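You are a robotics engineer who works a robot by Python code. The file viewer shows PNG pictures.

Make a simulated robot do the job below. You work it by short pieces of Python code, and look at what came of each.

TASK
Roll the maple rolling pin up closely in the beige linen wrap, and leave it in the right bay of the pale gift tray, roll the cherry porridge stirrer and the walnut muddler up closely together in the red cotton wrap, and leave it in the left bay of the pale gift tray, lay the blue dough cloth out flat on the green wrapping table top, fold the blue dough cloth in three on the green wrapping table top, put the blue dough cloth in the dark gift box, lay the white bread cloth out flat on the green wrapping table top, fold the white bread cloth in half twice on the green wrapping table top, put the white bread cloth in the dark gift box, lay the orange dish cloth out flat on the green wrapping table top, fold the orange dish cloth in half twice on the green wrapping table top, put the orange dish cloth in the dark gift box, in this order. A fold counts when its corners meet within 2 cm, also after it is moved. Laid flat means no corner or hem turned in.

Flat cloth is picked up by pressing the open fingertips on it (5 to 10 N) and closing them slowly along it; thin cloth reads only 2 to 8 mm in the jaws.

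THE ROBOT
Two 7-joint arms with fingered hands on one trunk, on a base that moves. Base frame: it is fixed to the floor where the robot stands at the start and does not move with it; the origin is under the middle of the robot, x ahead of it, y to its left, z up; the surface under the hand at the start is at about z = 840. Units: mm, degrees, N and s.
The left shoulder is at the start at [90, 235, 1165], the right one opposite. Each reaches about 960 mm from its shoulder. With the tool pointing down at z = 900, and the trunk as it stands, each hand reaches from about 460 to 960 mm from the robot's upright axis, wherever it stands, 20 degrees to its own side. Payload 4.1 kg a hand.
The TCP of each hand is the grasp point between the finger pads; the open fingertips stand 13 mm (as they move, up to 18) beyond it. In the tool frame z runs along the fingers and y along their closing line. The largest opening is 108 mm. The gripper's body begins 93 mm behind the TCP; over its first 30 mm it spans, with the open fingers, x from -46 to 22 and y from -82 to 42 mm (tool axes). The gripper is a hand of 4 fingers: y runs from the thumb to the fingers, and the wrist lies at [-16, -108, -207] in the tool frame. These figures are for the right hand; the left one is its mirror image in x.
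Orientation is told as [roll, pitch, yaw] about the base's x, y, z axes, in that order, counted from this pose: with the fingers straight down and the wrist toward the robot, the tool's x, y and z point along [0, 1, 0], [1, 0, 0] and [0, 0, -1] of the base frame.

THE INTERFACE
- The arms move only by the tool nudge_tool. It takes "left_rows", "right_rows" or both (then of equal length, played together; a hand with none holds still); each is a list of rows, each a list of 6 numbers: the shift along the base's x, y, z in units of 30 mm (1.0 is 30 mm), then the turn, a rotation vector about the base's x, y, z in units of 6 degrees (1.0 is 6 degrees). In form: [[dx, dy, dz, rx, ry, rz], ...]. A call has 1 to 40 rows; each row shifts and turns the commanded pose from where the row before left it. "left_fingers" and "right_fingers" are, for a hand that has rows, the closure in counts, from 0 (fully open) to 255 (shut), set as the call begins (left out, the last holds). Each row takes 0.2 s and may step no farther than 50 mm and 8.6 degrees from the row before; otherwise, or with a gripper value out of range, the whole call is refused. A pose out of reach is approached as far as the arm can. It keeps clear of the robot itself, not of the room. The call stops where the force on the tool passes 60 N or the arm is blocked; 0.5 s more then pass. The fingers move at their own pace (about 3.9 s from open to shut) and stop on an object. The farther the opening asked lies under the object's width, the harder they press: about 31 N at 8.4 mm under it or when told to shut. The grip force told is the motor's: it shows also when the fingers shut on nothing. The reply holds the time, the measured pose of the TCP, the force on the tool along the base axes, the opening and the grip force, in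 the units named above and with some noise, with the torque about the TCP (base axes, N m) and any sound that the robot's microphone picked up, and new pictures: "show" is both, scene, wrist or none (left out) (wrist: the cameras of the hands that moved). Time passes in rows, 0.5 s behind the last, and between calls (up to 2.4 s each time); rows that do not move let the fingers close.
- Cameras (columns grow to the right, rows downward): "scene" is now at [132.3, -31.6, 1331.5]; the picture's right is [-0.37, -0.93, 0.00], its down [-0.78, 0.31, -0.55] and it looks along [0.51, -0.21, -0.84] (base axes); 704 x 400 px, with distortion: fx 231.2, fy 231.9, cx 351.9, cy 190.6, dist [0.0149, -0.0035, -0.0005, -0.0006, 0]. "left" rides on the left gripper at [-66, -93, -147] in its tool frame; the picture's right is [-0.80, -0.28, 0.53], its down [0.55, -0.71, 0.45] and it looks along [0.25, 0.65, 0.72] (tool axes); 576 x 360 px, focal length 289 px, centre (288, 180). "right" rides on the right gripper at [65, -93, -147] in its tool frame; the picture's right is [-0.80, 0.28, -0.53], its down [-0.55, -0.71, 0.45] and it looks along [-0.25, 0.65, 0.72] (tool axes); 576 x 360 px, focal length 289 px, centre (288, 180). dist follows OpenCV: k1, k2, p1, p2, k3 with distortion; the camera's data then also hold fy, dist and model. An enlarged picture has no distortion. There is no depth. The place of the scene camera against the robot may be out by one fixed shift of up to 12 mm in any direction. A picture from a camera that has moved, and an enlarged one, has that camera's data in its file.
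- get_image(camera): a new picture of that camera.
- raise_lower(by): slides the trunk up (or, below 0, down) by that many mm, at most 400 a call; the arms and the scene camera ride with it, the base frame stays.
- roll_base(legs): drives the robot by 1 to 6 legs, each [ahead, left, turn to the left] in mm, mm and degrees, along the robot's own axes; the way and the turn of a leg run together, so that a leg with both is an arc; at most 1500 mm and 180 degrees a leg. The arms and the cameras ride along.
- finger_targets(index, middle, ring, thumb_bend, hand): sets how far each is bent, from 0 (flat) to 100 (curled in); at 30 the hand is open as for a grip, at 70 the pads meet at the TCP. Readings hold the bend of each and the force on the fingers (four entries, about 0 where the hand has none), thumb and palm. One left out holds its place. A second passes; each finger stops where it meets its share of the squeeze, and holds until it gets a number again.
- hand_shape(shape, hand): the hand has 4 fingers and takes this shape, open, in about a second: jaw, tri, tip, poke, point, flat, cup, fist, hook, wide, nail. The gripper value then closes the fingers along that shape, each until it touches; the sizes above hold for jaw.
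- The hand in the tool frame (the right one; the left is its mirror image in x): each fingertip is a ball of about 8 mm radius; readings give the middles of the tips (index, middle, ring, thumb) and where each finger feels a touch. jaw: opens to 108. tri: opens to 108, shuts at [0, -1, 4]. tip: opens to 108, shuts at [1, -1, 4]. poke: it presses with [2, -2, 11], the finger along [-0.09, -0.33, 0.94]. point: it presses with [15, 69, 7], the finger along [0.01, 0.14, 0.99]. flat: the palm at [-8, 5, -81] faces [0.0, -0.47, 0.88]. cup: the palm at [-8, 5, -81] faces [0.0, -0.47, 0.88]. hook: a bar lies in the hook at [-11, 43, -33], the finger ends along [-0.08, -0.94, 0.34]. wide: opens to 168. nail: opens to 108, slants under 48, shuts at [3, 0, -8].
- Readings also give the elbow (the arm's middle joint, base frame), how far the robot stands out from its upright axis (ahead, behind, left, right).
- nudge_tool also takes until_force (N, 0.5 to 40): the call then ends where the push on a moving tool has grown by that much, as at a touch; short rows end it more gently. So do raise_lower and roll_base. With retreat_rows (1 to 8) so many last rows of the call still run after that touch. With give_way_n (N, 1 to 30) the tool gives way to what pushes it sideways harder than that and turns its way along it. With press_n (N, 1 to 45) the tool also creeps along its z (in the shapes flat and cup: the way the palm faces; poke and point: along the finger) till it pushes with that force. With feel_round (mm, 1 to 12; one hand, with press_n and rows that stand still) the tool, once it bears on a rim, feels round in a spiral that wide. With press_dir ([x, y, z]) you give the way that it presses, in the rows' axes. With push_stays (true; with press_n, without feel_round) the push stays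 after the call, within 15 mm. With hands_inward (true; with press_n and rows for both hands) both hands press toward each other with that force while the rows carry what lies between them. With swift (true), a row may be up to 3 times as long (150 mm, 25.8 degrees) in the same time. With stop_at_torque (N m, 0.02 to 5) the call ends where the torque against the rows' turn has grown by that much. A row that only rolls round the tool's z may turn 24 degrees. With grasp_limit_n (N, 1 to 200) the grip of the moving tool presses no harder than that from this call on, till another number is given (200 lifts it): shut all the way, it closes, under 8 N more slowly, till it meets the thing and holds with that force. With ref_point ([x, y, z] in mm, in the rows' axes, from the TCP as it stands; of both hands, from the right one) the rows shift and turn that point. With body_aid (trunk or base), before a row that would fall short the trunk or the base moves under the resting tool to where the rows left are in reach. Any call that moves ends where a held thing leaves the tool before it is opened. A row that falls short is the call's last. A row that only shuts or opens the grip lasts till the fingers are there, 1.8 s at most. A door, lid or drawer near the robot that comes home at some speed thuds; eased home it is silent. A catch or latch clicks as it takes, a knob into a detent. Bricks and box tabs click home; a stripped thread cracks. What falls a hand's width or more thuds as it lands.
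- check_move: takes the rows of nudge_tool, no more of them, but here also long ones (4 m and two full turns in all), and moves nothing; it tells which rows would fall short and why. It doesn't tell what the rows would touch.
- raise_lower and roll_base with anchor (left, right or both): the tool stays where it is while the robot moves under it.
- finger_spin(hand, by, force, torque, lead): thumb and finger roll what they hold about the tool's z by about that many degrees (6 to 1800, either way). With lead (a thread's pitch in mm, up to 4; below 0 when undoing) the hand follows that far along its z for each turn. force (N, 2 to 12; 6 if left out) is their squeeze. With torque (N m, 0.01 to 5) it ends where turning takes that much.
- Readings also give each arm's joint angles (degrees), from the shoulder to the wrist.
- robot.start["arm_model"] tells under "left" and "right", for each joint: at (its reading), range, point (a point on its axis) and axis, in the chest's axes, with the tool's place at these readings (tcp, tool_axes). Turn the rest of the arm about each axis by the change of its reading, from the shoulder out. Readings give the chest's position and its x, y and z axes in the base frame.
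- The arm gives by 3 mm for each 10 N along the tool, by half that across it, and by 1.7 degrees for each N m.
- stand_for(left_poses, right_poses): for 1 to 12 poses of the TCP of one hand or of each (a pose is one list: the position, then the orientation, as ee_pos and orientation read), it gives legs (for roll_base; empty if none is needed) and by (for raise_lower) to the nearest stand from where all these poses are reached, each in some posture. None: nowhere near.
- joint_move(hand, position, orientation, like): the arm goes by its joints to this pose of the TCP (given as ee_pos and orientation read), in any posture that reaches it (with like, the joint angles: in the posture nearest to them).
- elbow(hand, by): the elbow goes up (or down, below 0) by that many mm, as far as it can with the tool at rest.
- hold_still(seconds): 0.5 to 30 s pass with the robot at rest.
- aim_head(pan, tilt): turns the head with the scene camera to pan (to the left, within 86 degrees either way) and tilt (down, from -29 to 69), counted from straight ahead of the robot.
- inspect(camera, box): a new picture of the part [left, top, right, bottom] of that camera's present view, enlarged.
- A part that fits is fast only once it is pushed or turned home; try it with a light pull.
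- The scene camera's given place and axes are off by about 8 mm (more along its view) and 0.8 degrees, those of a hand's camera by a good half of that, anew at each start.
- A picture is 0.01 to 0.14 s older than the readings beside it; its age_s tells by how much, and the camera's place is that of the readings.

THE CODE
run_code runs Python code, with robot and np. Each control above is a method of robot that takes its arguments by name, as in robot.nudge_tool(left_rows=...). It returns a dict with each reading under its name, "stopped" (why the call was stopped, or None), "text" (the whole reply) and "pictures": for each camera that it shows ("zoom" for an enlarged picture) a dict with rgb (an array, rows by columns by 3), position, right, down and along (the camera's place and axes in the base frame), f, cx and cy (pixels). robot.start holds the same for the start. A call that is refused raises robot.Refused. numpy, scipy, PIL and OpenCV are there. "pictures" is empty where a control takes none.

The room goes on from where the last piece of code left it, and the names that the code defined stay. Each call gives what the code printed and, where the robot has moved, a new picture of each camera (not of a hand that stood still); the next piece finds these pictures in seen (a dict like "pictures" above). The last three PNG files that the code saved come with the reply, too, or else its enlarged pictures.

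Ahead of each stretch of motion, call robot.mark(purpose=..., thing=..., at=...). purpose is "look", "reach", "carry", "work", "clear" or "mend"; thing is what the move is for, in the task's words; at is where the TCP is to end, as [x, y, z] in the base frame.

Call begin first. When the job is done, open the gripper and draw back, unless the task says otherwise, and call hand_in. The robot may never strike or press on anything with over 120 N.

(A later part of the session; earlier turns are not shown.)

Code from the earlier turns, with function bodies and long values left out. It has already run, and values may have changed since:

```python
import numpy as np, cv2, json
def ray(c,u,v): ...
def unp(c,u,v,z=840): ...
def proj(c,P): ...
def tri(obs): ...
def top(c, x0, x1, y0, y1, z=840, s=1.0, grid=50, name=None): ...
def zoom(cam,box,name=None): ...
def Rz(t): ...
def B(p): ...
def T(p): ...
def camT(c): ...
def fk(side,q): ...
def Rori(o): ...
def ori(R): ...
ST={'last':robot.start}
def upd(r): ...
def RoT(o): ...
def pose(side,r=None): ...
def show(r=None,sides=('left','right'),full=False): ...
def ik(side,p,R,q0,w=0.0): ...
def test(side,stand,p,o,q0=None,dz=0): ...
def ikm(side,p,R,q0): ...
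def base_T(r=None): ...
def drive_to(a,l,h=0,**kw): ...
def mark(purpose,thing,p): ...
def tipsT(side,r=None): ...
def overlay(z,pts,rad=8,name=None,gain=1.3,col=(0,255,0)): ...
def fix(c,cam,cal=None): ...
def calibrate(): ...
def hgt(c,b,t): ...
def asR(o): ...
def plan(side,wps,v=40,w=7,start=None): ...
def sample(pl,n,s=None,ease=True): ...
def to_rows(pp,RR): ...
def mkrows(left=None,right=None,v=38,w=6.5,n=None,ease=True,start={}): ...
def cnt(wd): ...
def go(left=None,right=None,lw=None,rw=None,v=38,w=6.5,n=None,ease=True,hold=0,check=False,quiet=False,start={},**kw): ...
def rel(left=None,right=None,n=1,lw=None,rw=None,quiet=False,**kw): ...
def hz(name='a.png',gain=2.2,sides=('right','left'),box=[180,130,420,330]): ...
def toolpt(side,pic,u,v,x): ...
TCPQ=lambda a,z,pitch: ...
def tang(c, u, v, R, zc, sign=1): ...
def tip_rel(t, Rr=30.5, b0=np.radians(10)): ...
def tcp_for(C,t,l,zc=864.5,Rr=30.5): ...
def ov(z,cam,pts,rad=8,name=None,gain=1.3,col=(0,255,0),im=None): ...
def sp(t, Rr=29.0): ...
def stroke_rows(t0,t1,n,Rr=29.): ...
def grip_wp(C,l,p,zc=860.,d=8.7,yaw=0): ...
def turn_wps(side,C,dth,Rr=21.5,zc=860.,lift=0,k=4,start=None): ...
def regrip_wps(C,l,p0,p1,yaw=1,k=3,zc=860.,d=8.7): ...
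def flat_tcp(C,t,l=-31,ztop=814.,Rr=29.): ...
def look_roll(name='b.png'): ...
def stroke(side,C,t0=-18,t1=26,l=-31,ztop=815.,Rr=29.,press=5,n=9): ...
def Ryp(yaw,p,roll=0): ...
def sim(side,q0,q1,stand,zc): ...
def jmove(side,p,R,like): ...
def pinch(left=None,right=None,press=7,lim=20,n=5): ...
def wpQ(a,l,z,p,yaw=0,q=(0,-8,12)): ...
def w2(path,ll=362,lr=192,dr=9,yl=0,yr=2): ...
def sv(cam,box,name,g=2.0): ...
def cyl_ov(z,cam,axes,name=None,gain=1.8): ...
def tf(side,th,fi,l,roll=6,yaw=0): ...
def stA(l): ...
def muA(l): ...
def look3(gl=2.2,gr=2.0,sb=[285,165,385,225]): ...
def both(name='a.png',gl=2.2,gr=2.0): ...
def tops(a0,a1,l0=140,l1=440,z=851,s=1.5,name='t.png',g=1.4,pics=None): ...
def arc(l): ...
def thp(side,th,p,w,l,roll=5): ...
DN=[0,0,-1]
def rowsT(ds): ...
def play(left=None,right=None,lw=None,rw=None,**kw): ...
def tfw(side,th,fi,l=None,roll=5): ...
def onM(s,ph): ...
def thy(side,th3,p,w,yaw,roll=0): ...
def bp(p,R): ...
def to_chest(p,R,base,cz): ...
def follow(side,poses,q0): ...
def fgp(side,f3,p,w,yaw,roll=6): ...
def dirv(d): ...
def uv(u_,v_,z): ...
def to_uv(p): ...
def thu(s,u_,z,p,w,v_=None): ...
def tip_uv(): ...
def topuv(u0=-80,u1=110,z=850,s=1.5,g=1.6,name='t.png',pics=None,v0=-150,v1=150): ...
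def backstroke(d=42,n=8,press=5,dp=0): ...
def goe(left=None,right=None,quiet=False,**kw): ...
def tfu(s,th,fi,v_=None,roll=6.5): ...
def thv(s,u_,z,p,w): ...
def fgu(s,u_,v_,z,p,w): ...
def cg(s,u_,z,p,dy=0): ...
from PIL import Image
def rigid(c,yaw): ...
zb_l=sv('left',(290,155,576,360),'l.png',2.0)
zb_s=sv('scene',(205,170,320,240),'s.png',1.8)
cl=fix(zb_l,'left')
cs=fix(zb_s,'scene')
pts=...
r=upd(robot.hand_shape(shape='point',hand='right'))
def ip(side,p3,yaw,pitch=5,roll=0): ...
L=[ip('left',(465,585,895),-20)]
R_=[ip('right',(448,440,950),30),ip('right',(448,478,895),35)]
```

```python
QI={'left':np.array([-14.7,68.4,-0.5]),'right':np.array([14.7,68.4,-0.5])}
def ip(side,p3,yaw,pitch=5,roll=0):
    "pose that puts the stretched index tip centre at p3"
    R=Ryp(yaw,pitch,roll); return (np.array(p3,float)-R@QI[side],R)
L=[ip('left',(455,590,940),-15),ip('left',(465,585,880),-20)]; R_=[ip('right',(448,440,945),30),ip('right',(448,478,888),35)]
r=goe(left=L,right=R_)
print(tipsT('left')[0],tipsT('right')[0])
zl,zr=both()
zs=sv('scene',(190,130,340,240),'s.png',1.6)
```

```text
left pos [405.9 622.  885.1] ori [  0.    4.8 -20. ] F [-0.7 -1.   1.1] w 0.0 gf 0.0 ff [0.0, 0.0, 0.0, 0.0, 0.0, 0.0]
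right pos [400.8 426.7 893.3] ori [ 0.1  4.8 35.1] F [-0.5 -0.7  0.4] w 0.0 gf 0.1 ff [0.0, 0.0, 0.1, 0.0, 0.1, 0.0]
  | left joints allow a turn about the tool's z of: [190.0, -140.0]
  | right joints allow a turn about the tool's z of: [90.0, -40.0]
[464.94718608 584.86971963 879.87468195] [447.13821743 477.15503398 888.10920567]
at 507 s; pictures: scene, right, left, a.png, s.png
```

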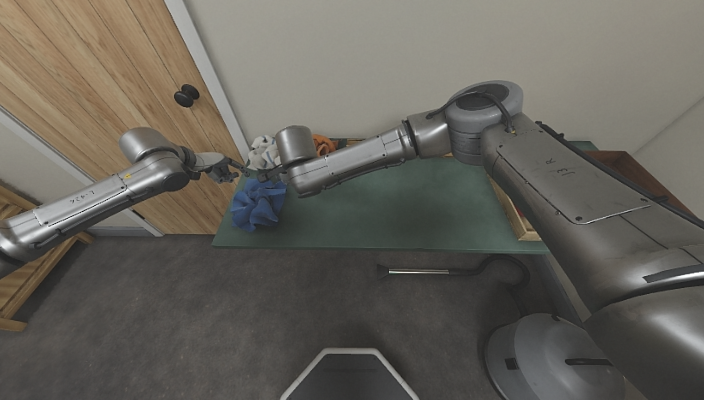

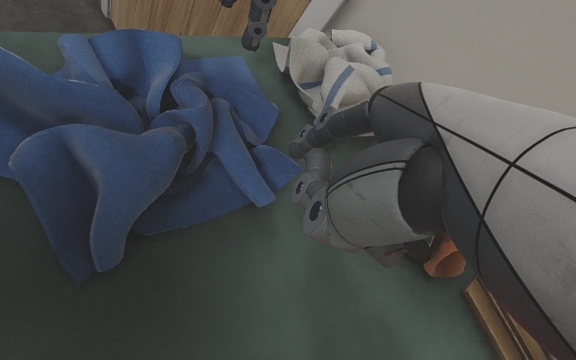

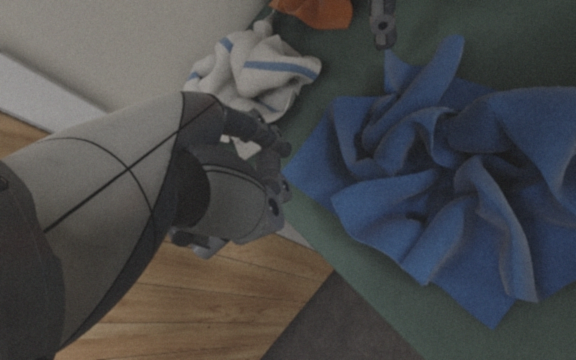

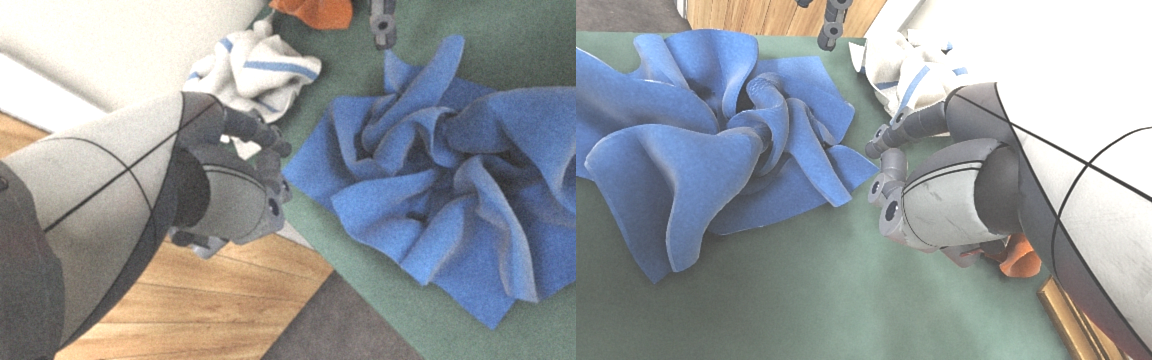

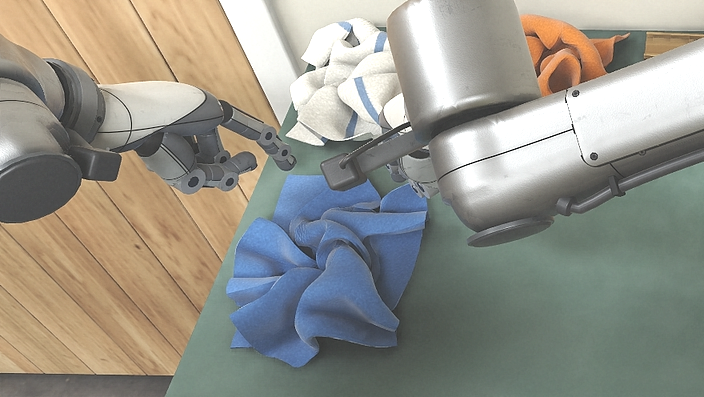

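```python
zl2=zoom('left',(270,0,490,200)); zr2=zoom('right',(150,20,340,220))
A=ov(zl2,'left',[tipsT('left')[0],tipsT('right')[0]],gain=2.4); Bm=ov(zr2,'right',[tipsT('left')[0],tipsT('right')[0]],gain=2.2)
print(type(A)); 
Image.fromarray(np.hstack([np.asarray(A),np.asarray(Bm)])).save('a.png')
cl=fix(zl,'left'); cr=fix(zr,'right')
for k,(a,b) in {'FL':((283,172),(245,56)),'FR':((387,48),(304,168)),'NR':((575,228),(80,283))}.items():
    P,e=tri([(cl,*a),(cr,*b)]); print(k,P.round(1),e)
```

```text
<class 'numpy.ndarray'>
FL [483.9 598.9 842.7] [array([-2.7, -2.5]), array([-3. ,  1.5])]
FR [465.  466.8 861.6] [array([-2.2, -2.1]), array([-2.6,  1.2])]
NR [299.5 473.4 701.7] [array([0.2, 0.1]), array([ 0.2, -0.1])]
at 507 s; pictures: a.png
```

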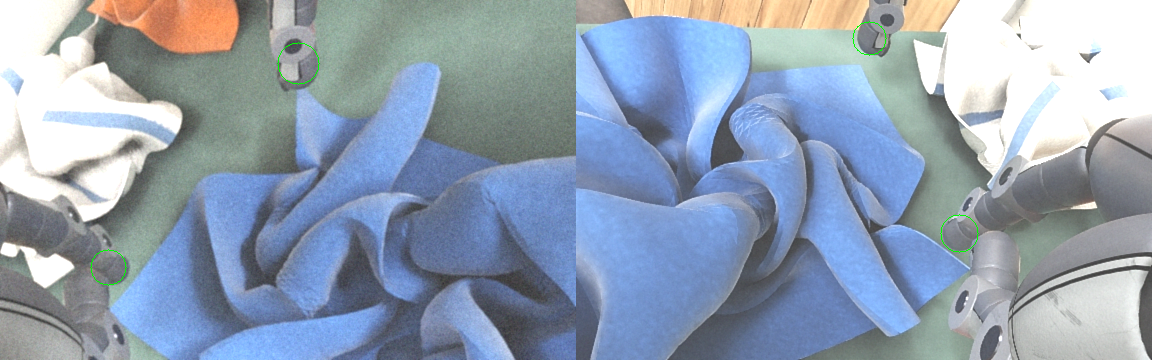

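```python
mark('work','blue dough cloth',(440,430,850))
L=[ip('left',(466,584,854),-20,-8)]; R_=[ip('right',(450,477,854),48,-8)]
r=goe(left=L,right=R_,v=12,w=4)
r=rel(left=(0,0,0),right=(0,0,0),n=5,press_n=6,press_dir=DN)
print(tipsT('left')[0],tipsT('right')[0])
zl,zr=both()
```

```text
left pos [407.  620.9 844.8] ori [ -0.   -7.8 -20. ] F [-1.3 -0.5  1.2] w 0.0 gf 0.1 ff [0.0, 0.0, 0.1, 0.0, 0.1, 0.0]
right pos [416.  417.8 843.4] ori [ 0.1 -7.8 48. ] F [-1.  -2.   0.8] w 0.0 gf 0.1 ff [0.1, 0.0, 0.0, 0.1, 0.0, 0.0]
  | left joints allow a turn about the tool's z of: [200.0, -160.0]
  | right joints allow a turn about the tool's z of: [110.0, -100.0]
left pos [406.8 620.9 838.8] ori [  0.   -7.9 -20. ] F [-1.7 -0.3  2.1] w 0.0 gf 0.1 ff [0.0, 0.0, 0.1, 0.1, 0.0, 0.0]
right pos [415.9 418.2 837.6] ori [ 0.2 -8.2 48. ] F [-1.2 -0.5  2.9] w 0.0 gf 0.0 ff [0.1, 0.0, 0.0, 0.0, 0.0, 0.0]
  | left joints allow a turn about the tool's z of: [200.0, -160.0]
  | right joints allow a turn about the tool's z of: [110.0, -90.0]
[465.4113739  583.90626928 848.69646168] [449.75349164 478.4193979  847.97332535]
at 511 s; pictures: scene, right, left, a.png
```

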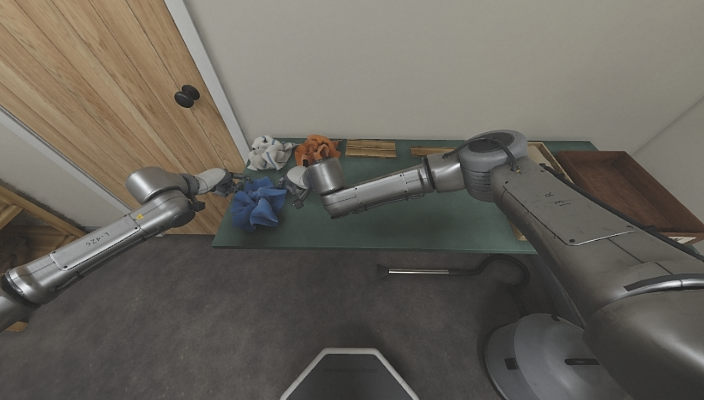

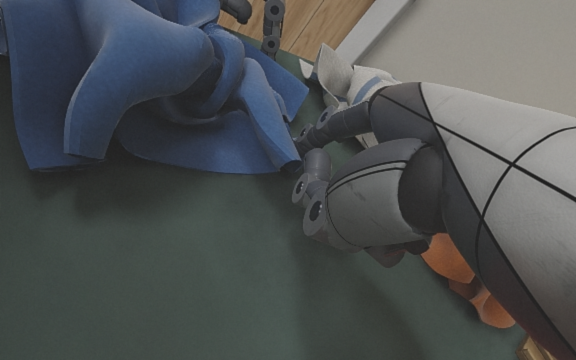

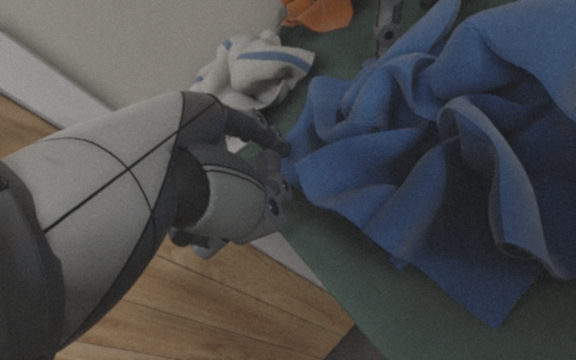

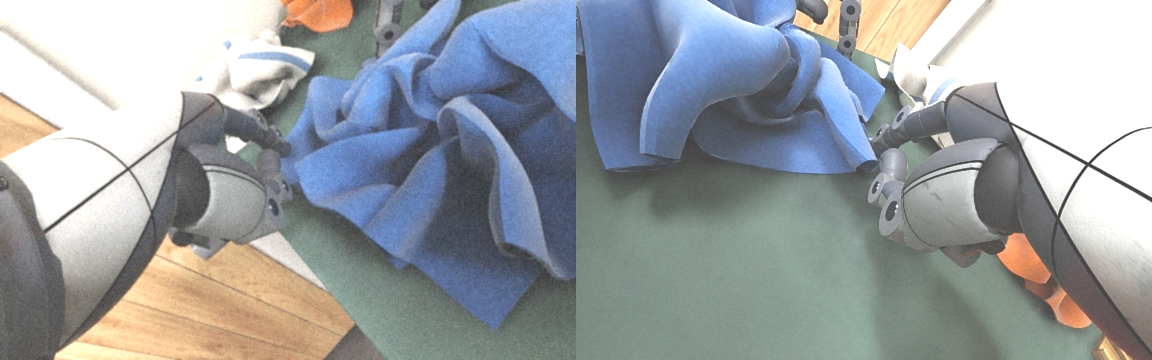

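```python
r=rel(left=(0,0,-1),right=(0,0,-1),n=5,press_n=6,press_dir=DN)
print(tipsT('left')[0],tipsT('right')[0])
print(r['text'])
```

```text
left pos [407.3 620.7 837.6] ori [ -0.1  -8.5 -19.9] F [-1.4  1.7  5.3] w 0.0 gf 0.0 ff [0.0, 0.0, 0.0, 0.0, 0.0, 0.1]
right pos [415.8 418.7 836.2] ori [ 0.3 -8.7 48. ] F [0.6 0.  5.1] w 0.0 gf 0.1 ff [0.1, 0.1, 0.1, 0.0, 0.0, 0.0]
  | left joints allow a turn about the tool's z of: [200.0, -230.0]
  | right joints allow a turn about the tool's z of: [110.0, -90.0]
[465.85058646 583.90379585 848.23004541] [449.80184154 479.50707573 847.78890495]
clock: 512.6
left_ee_pos: [596.6, 441.9, 837.6]
left_orientation: [-0.1, -8.5, -40.1]
left_ft_force: [-0.7, 2.1, 5.3]
left_torque: [-0.29, -0.42, 0.12]
left_grip_width: 0.0
left_grip_force: 0.0
left_shape: point
left_bend: [27.0, 99.0, 100.0, 98.0]
left_finger forces: [0.0, 0.0, 0.0, 0.0, 0.0, 0.1]
left_fingertips: [[-14.7, 68.4, -0.5], [11.4, -8.4, -60.9], [26.5, -10.4, -67.9], [-11.6, 33.8, -29.3]]
left_joint angles: [13.5, 61.5, -32.7, 110.1, 40.5, -41.0, 24.8]
left_elbow: [242.0, 766.0, 1060.0]
right_ee_pos: [534.8, 249.4, 836.2]
right_orientation: [0.3, -8.7, 27.8]
right_ft_force: [0.6, -0.2, 5.1]
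right_torque: [0.32, -0.23, 0.01]
right_grip_width: 0.0
right_grip_force: 0.1
right_shape: point
right_bend: [27.0, 99.0, 100.0, 98.0]
right_finger forces: [0.1, 0.1, 0.1, 0.0, 0.0, 0.0]
right_fingertips: [[15.4, 68.9, -1.1], [-10.9, -8.2, -59.4], [-27.7, -9.7, -68.5], [11.3, 34.5, -30.7]]
right_joint angles: [71.4, 19.5, -97.6, 88.9, 21.4, -38.6, 75.5]
right_elbow: [242.0, -102.0, 1132.0]
left joints allow a turn about the tool's z of: [200.0, -230.0]
right joints allow a turn about the tool's z of: [110.0, -90.0]
trunk travel left (down, up): [-750.0, 190.0]
robot x, y, heading: [-100.2, 284.7, -19.2]
stands out: [680.0, 290.0, 650.0, 330.0]
chest position: [-97.4, 290.0, 1243.0]
chest axes: [[0.9443, -0.3292, -0.0027], [0.3292, 0.9443, -0.0016], [0.0031, 0.0006, 1.0]]
head pan, tilt: [0.0, 50.1]
at 513 s; pictures: scene
```

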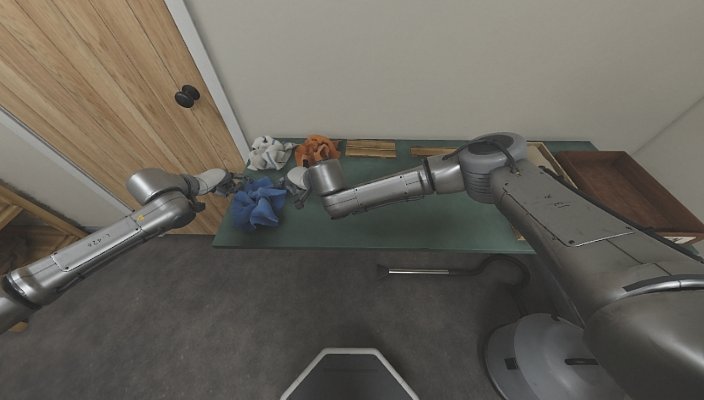

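```python
zl_=tipsT('left')[0][2]; zr_=tipsT('right')[0][2]
L=[ip('left',(480,545,zl_),-25,-8.5),ip('left',(488,490,zl_),-35,-8.5)]
R_=[ip('right',(447,410,zr_),42,-8.7),ip('right',(430,345,zr_),32,-8.7)]
r=go(left=L,right=R_,v=16,w=4,press_n=5,press_dir=DN)
print(tipsT('left')[0],tipsT('right')[0])
zl,zr=both()
zs=sv('scene',(200,130,370,250),'s.png',1.6)
```

```text
left pos [440.9 541.1 838.6] ori [ -0.1  -8.4 -34.9] F [1.6 0.9 5. ] w 0.0 gf 0.0 ff [0.0, 0.1, 0.0, 0.0, 0.1, 0.0]
right pos [380.8 297.8 837.2] ori [-0.1 -8.7 32.1] F [-0.3  0.8  6.5] w 0.0 gf 0.0 ff [0.0, 0.1, 0.1, 0.0, 0.1, 0.0]
  | left joints allow a turn about the tool's z of: [190.0, -230.0]
  | right joints allow a turn about the tool's z of: [80.0, -200.0]
[486.50556799 491.11231011 848.68085397] [429.51780402 345.72251088 847.28589501]
at 515 s; pictures: scene, right, left, a.png, s.png
```

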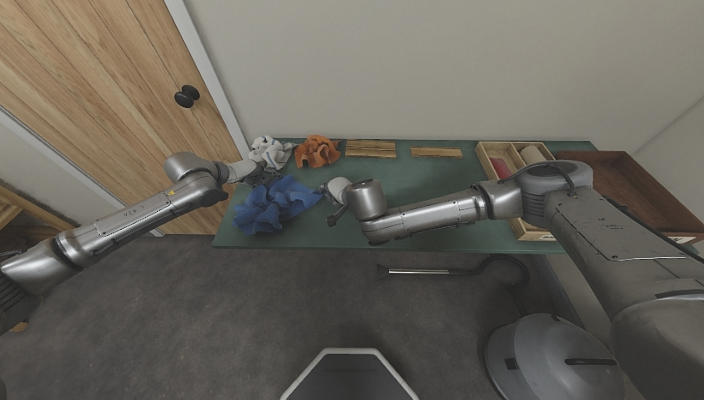

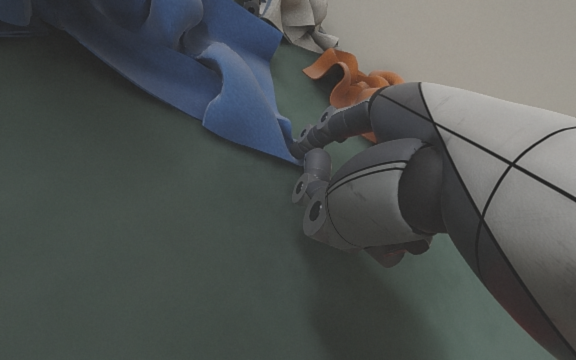

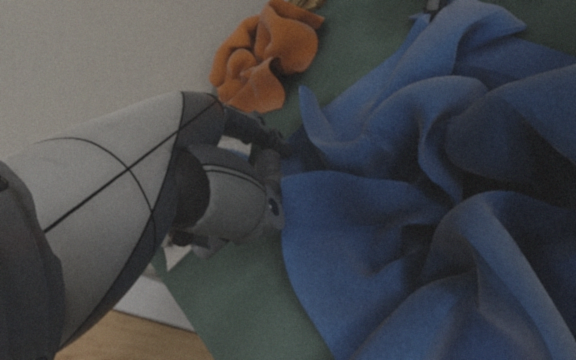

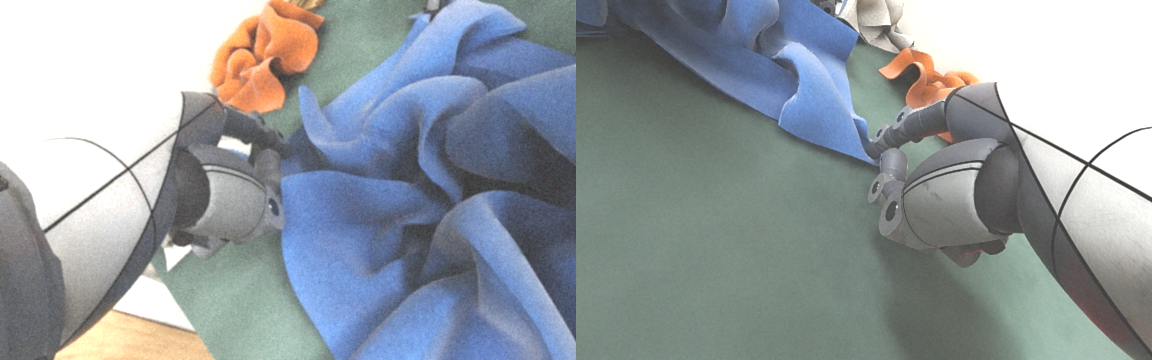

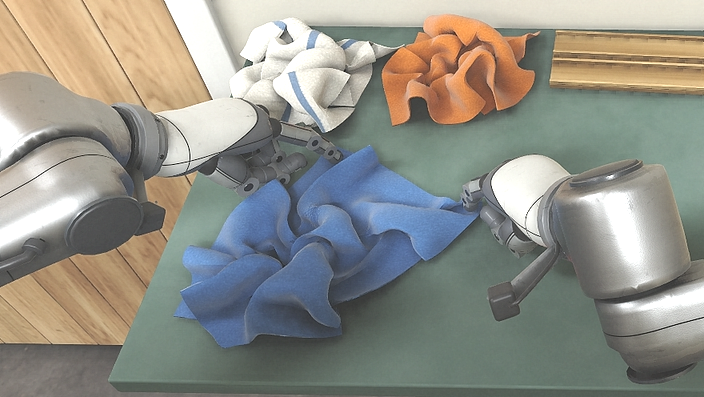

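```python
zl_=tipsT('left')[0][2]; zr_=tipsT('right')[0][2]
mark('work','blue dough cloth',(280,60,838))
L=[ip('left',(490,370,zl_),-48,-8.5),ip('left',(495,190,zl_),-60,-8.5)]
R_=[ip('right',(385,215,zr_),20,-8.7),ip('right',(330,80,zr_),8,-8.7)]
go(left=L,right=R_,v=20,w=4,check=True)
r=go(left=L,right=R_,v=20,w=4,press_n=5.5,press_dir=DN)
print(tipsT('left')[0],tipsT('right')[0])
zl,zr=both()
zs=sv('scene',(220,120,440,260),'s.png',1.6)
```

```text
check 18 every row is in reach
left fingertips at the last pose, as now bent (base frame): [[530.0, 9.0, 845.0], [541.0, 95.0, 895.0], [556.0, 100.0, 902.0], [527.0, 46.0, 869.0]]
right fingertips at the last pose, as now bent (base frame): [[335.0, -40.0, 842.0], [249.0, -48.0, 891.0], [242.0, -63.0, 899.0], [298.0, -36.0, 867.0]]
left pos [473.4 254.5 838.3] ori [  0.3  -8.3 -60.1] F [-0.1  1.   3.5] w 103.7 gf 0.1 ff [0.0, 0.0, 0.0, 0.0, 0.0, 0.0]
right pos [264.7  54.1 837.4] ori [ 0.  -8.5  8. ] F [-0.   0.9  5.8] w 0.0 gf 0.0 ff [0.2, 0.0, 0.0, 0.0, 0.1, 0.0]
  | left joints allow a turn about the tool's z of: [100.0, -140.0]
  | right joints allow a turn about the tool's z of: [50.0, -350.0]
[493.44678312 189.82755104 848.16264919] [328.76826672  77.97632726 847.27823366]
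at 519 s; pictures: scene, right, left, a.png, s.png
```

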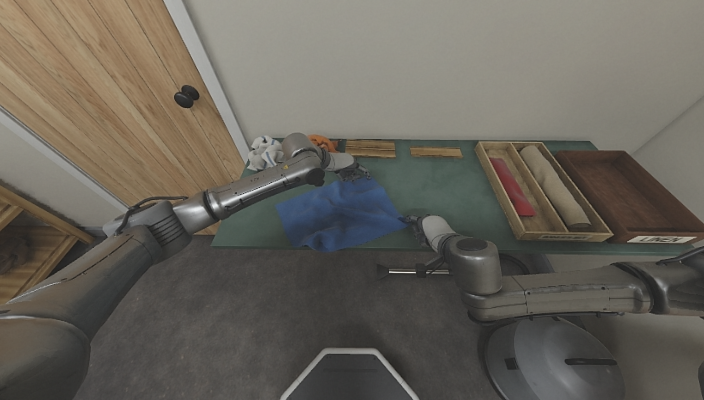

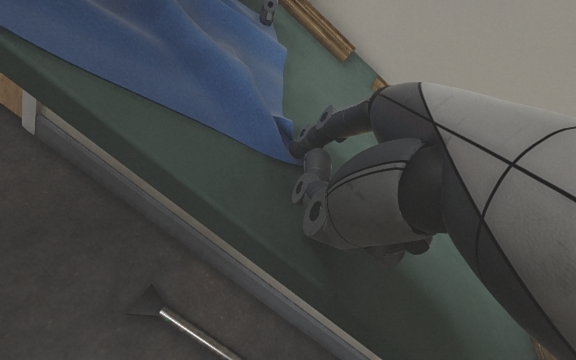

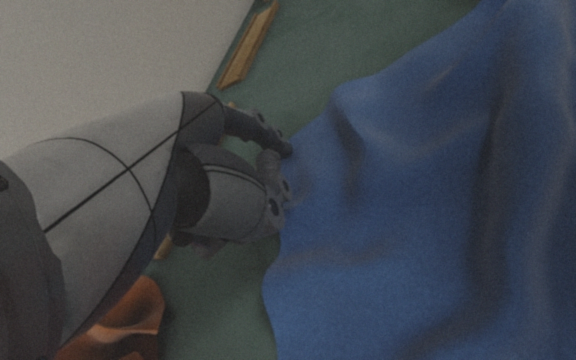

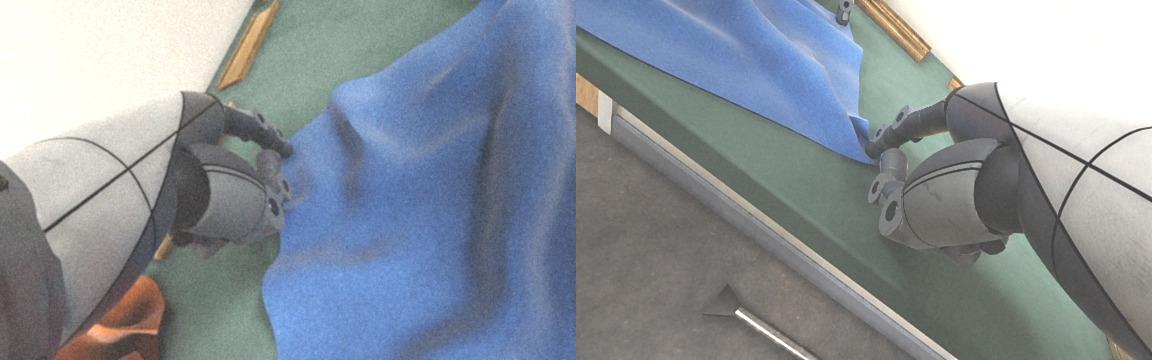

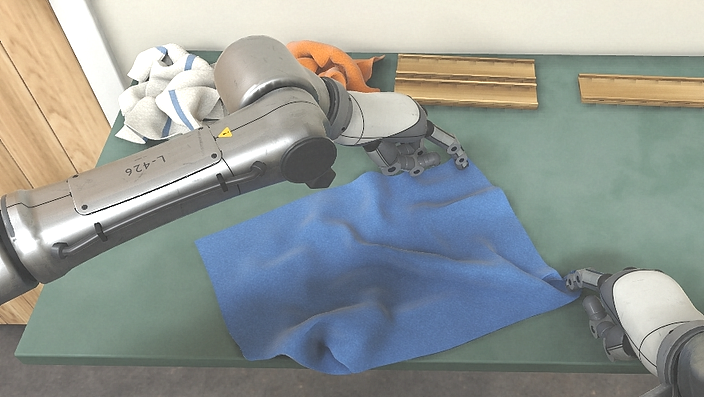

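```python
cs=fix(zs,'scene')
for k,(u,v) in {'farleft':(195,240),'nearleft':(246,360),'nearright':(582,297),'farright':(470,160)}.items(): print(k,unp(cs,u,v,840).round(1))
Image.fromarray(top(cs,200,600,20,520,z=840,s=2.0,grid=20)).save('t.png')
z2=sv('right',(230,90,350,190),'r.png',2.4)
```

```text
farleft [379.3 484.  840. ]
nearleft [239.2 402.4 840. ]
nearright [316.6  68.3 840. ]
farright [505.8 177.5 840. ]
at 519 s; pictures: t.png, r.png
```

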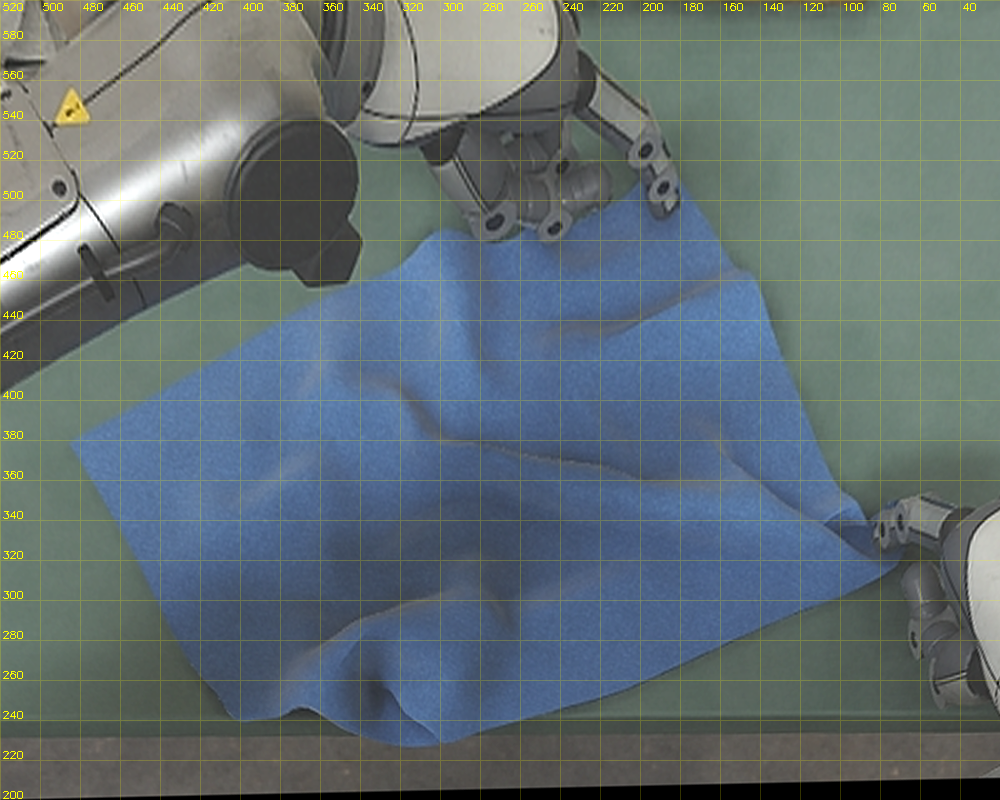

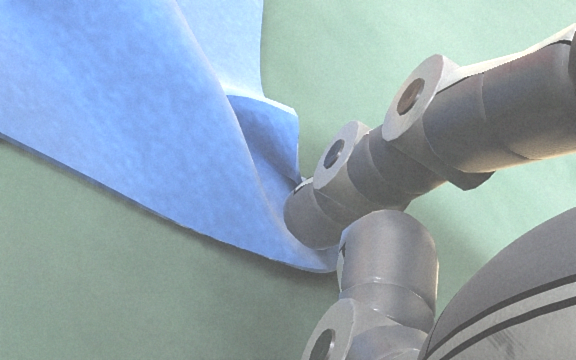

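```python
zl_=tipsT('left')[0][2]; zr_=tipsT('right')[0][2]
mark('work','blue dough cloth',(260,-60,838))
L=[ip('left',(540,110,zl_),-66,-8.5),ip('left',(553,-30,zl_),-72,-8.5)]
R_=[ip('right',(342,35,zr_),4,-8.7),ip('right',(335,-40,zr_),0,-8.7)]
r=go(left=L,right=R_,v=20,w=4,press_n=5.5,press_dir=DN)
print(tipsT('left')[0],tipsT('right')[0])
zl,zr=both()
zs=sv('scene',(270,120,490,260),'s.png',1.6)
```

```text
left pos [547.2  43.3 836.7] ori [ -0.3  -8.9 -71.9] F [-2.3  1.3  6.7] w 0.0 gf 0.0 ff [0.1, 0.0, 0.0, 0.0, 0.1, 0.0]
right pos [267.5 -54.9 836.4] ori [ 0.2 -8.9  0. ] F [0.8 1.3 5.4] w 103.7 gf 0.1 ff [0.1, 0.0, 0.0, 0.0, 0.0, 0.0]
  | left hand out of reach, approached as far as the arm can: row 14 (row 14: the arm is stretched; short by 6.0 mm and 0.0 degrees)
  | left joints allow a turn about the tool's z of: [0.0, 0.0]
  | right joints allow a turn about the tool's z of: [60.0, -340.0]
[553.73130455 -25.58681011 847.65720274] [334.68602771 -40.30552294 846.97065617]
at 522 s; pictures: scene, right, left, a.png, s.png
```

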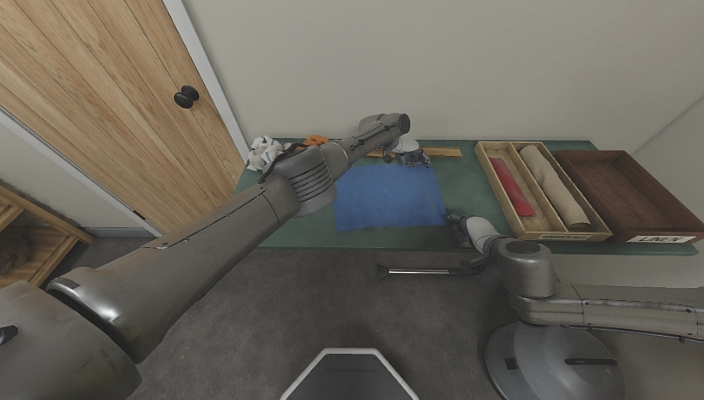

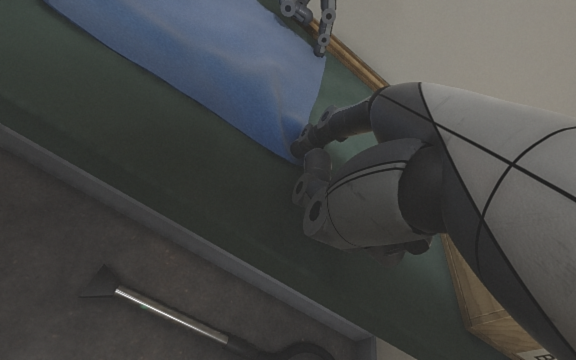

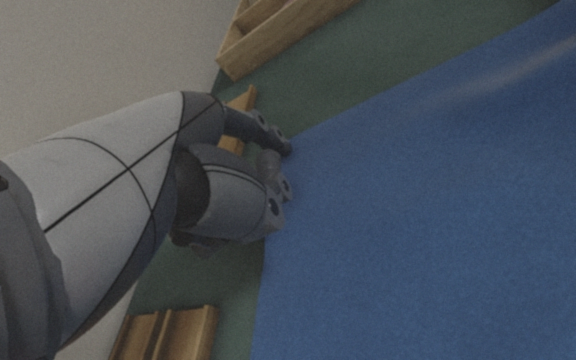

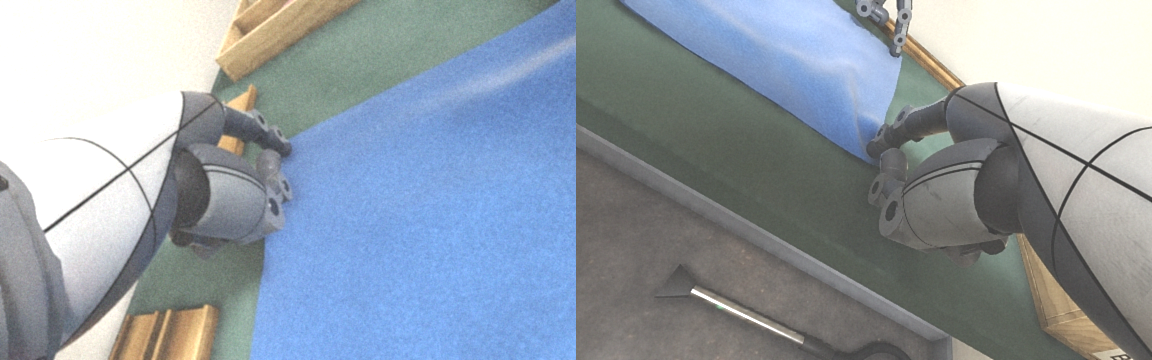

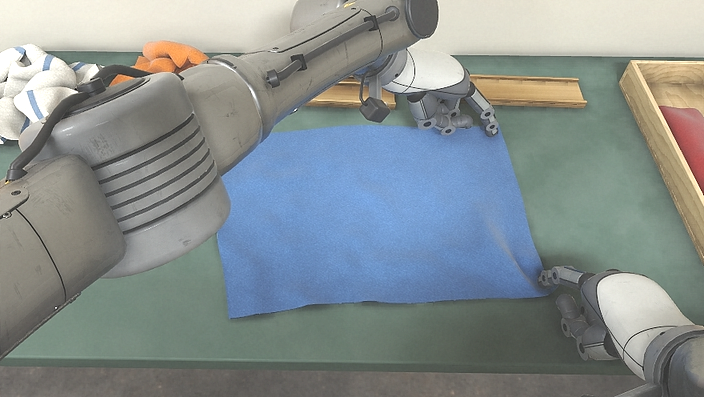

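```python
cs=fix(zs,'scene')
for k,(u,v) in {'nearleft':(229,319),'nearright':(553,294),'farright':(500,128),'far1':(300,130),'left1':(218,238)}.items(): print(k,unp(cs,u,v,840).round(1))
Image.fromarray(top(cs,220,620,-120,380,z=840,s=2.0,grid=20)).save('t.png')
z2=sv('right',(230,90,350,190),'r.png',2.4)
show(full=True)
```

```text
nearleft [285.9 284.5 840. ]
nearright [322.3 -49.7 840. ]
farright [565.6 -42.8 840. ]
far1 [556.2 211.2 840. ]
left1 [386.  302.8 840. ]
left pos [547.2  43.3 836.7] ori [ -0.3  -8.9 -71.9] F [-2.3  1.3  6.7] w 0.0 gf 0.0 ff [0.1, 0.0, 0.0, 0.0, 0.1, 0.0]
   q [73.4, -7.5, -51.1, 24.0, 87.6, -44.6, -47.5] elbow [ 224.  327. 1130.] tips [[553.7, -25.6, 847.7], [552.8, 63.8, 895.5], [566.3, 71.4, 902.0], [545.3, 12.3, 870.9]]
right pos [267.5 -54.9 836.4] ori [ 0.2 -8.9  0. ] F [0.8 1.3 5.4] w 103.7 gf 0.1 ff [0.1, 0.0, 0.0, 0.0, 0.0, 0.0]
   q [29.1, 76.9, -83.9, 134.2, -13.4, -62.9, 103.9] elbow [   6. -356. 1157.] tips [[334.7, -40.3, 847.0], [250.2, -66.0, 893.8], [247.3, -82.8, 902.5], [296.8, -43.7, 872.1]]
  | left hand out of reach, approached as far as the arm can: row 14 (row 14: the arm is stretched; short by 6.0 mm and 0.0 degrees)
  | left joints allow a turn about the tool's z of: [0.0, 0.0]
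  | right joints allow a turn about the tool's z of: [60.0, -340.0]
at 522 s; pictures: t.png, r.png
```

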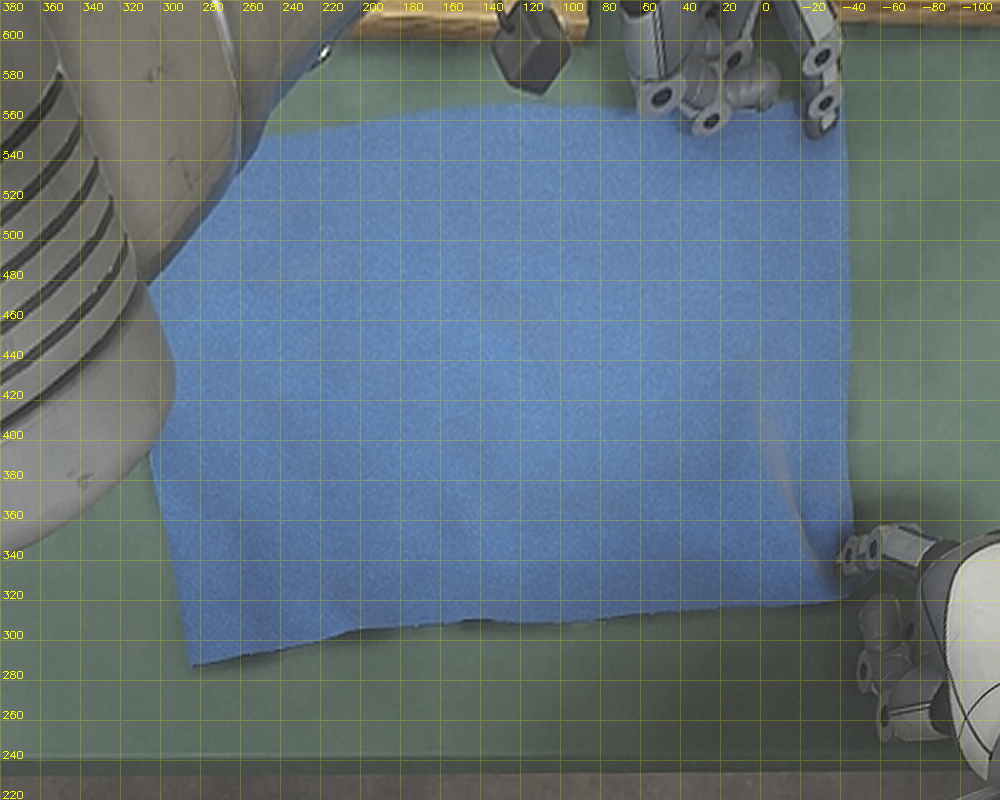

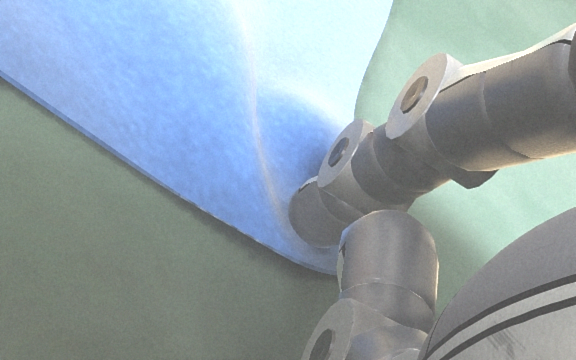

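```python
zr_=tipsT('right')[0][2]
r=go(right=[ip('right',(326,-42,zr_),-12,-8.7)],n=3,press_n=4,press_dir=DN,quiet=True)
mark('clear','blue dough cloth',(480,400,1000))
L=[ip('left',(550,-15,885),-72,-6),((500,300,990),(0,0,-70)),((500,480,1000),(0,0,-70))]
R_=[ip('right',(326,-42,885),-8,-6),((300,-30,950),(0,0,20)),((320,0,980),(0,0,55))]
r=goe(left=L,right=R_)
r=drive_to(-194,100,0)
r=upd(robot.hand_shape(shape='jaw',hand='left')); r=upd(robot.hand_shape(shape='jaw',hand='right')); show(r,full=True)
zl,zr=both()
zs=sv('scene',(220,120,440,260),'s.png',1.6)
```

```text
left pos [499.2 484.3 999.2] ori [  0.2   0.5 -70.1] F [-0.7 -1.4  2.1] w 0.0 gf 0.0 ff [0.0, 0.0, 0.0, 0.0, 0.0, 0.0]
right pos [319.3   2.  976.9] ori [ 0.2  0.5 55.2] F [-0.4 -1.5 -1. ] w 103.7 gf 0.0 ff [0.0, 0.1, 0.0, 0.0, 0.0, 0.1]
  | left joints allow a turn about the tool's z of: [140.0, -190.0]
  | right joints allow a turn about the tool's z of: [120.0, -10.0]
base [-195.5  107.9   -0.5]
left pos [502.8 340.4 998.8] ori [  0.2   0.7 -70.8] F [-1.2 -0.5  1.6] w 105.3 gf 0.0 ff [0.0, 0.0, 0.0, 0.0, 0.0, 0.1]
   q [62.6, 58.9, -54.3, 91.4, 100.4, -62.7, -31.7] elbow [ 173.  603. 1207.] tips [[514.5, 280.7, 994.5], [533.0, 285.4, 994.5], [550.3, 291.6, 997.4], [488.8, 400.7, 997.9]]
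right pos [ 313.1 -138.3  976.8] ori [ 0.2  0.5 54. ] F [-0.2 -1.  -0.7] w 99.8 gf 0.1 ff [0.0, 0.0, 0.0, 0.0, 0.1, 0.1]
   q [101.4, 82.7, -131.0, 134.0, 48.2, -15.0, 39.7] elbow [  74. -445. 1384.] tips [[341.5, -84.2, 972.1], [351.9, -101.7, 970.9], [368.2, -110.1, 975.1], [285.7, -188.0, 974.0]]
at 532 s; pictures: scene, right, left, a.png, s.png
```

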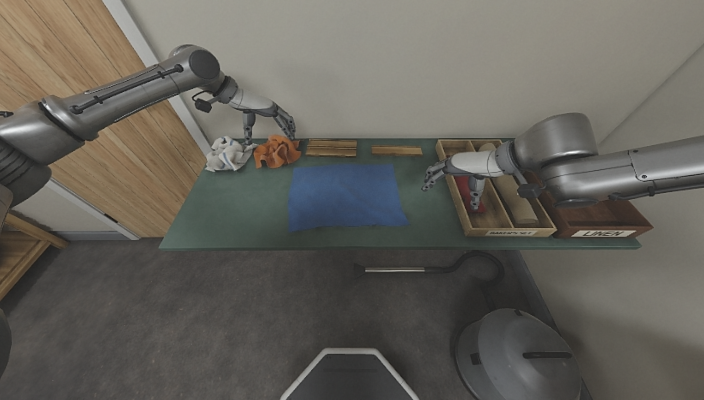

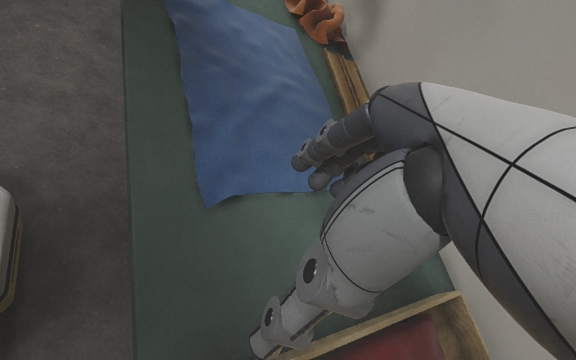

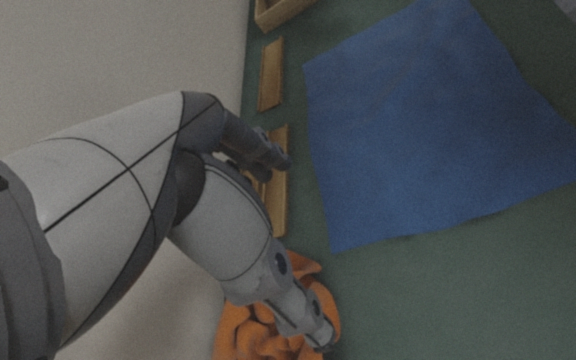

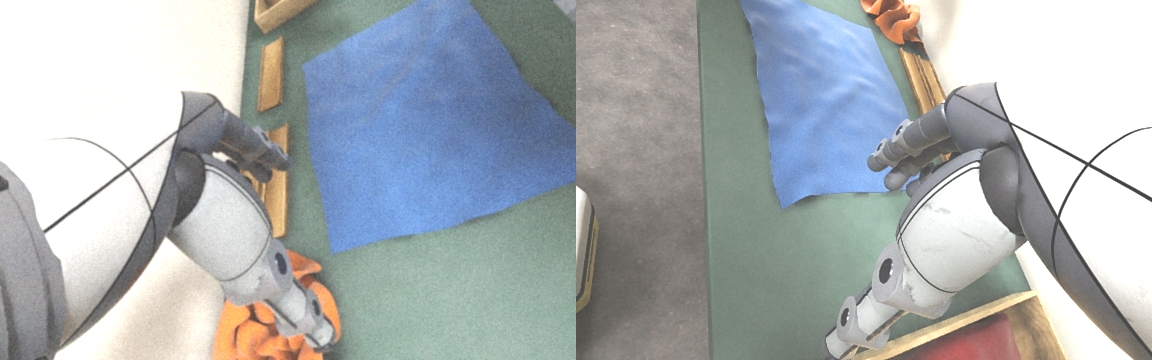

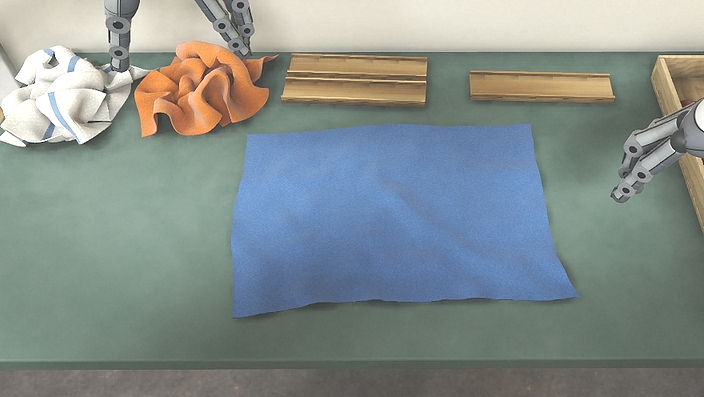

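```python
def outline(z,cam,maskf,zz=840,box=(220,620,-120,380),s=2.0,name='t.png',draw=True):
    c=fix(z,cam); a0,a1,l0,l1=box
    im=top(c,a0,a1,l0,l1,z=zz,s=s,grid=0); f=im.astype(float)
    m=maskf(f).astype(np.uint8); m=cv2.morphologyEx(m,cv2.MORPH_OPEN,np.ones((3,3),np.uint8)); m=cv2.morphologyEx(m,cv2.MORPH_CLOSE,np.ones((5,5),np.uint8))
    cn=max(cv2.findContours(m,cv2.RETR_EXTERNAL,cv2.CHAIN_APPROX_NONE)[0],key=cv2.contourArea)[:,0,:]
    P=np.c_[a1-(cn[:,1]+.5)/s,l1-(cn[:,0]+.5)/s]
    if draw:
        im=top(c,a0,a1,l0,l1,z=zz,s=s,grid=20); cv2.polylines(im,[cn],True,(255,0,0),1); Image.fromarray(im).save(name)
    return P,cv2.contourArea(cn)/s/s
bluem=lambda f:(f[...,2]>f[...,1]*1.15)&(f[...,2]>f[...,0]*1.3)
P,ar=outline(zs,'scene',bluem)
def corners(P):
    return {k:P[np.argmax(P@np.array(d))] for k,d in {'FL':(1,1),'FR':(1,-1),'NL':(-1,1),'NR':(-1,-1)}.items()}
C=corners(P); print(C,ar)
for a,b in (('FL','FR'),('NL','NR'),('FL','NL'),('FR','NR'),('FL','NR'),('FR','NL')): print(a,b,np.linalg.norm(C[a]-C[b]).round(1))
for a in range(320,561,20):
    q=P[abs(P[:,0]-a)<0.6]; print(a,q[:,1].min().round(1),q[:,1].max().round(1),np.ptp(q[:,1]).round(1))
for l in range(-30,300,30):
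    q=P[abs(P[:,1]-l)<0.6]; print('l',l,q[:,0].min().round(1),q[:,0].max().round(1),np.ptp(q[:,0]).round(1))
cl=fix(zl,'left'); cr=fix(zr,'right')
print(unp(cl,304,66,840),unp(cl,332,254,840),unp(cr,206,208,840))
```

```text
{'FL': array([545.75, 309.75]), 'FR': array([565.25, -45.75]), 'NL': array([288.75, 285.25]), 'NR': array([313.25, -67.25])} 89807.125
FL FR 356.0
NL NR 353.4
FL NL 258.2
FR NR 252.9
FL NR 442.9
FR NL 431.3
320 -66.2 290.2 356.5
340 -59.8 293.8 353.5
360 -53.2 297.8 351.0
380 -49.8 302.8 352.5
400 -48.8 304.8 353.5
420 -48.8 307.8 356.5
440 -48.8 307.8 356.5
460 -48.2 307.2 355.5
480 -47.8 306.2 354.0
500 -45.2 307.2 352.5
520 -45.2 308.2 353.5
540 -45.8 310.2 356.0
560 -45.2 183.2 228.5
l -30 308.8 565.8 257.0
l 0 309.8 563.2 253.5
l 30 311.8 563.2 251.5
l 60 309.8 561.2 251.5
l 90 306.8 564.8 258.0
l 120 307.2 565.2 258.0
l 150 308.2 563.8 255.5
l 180 306.2 560.2 254.0
l 210 303.2 555.2 252.0
l 240 295.8 551.2 255.5
l 270 290.2 548.2 258.0
[566.60729916 -37.33198898 840.        ] [544.58240545 310.02960273 840.        ] [316.85204666 -68.11046502 840.        ]
at 532 s; pictures: t.png
```

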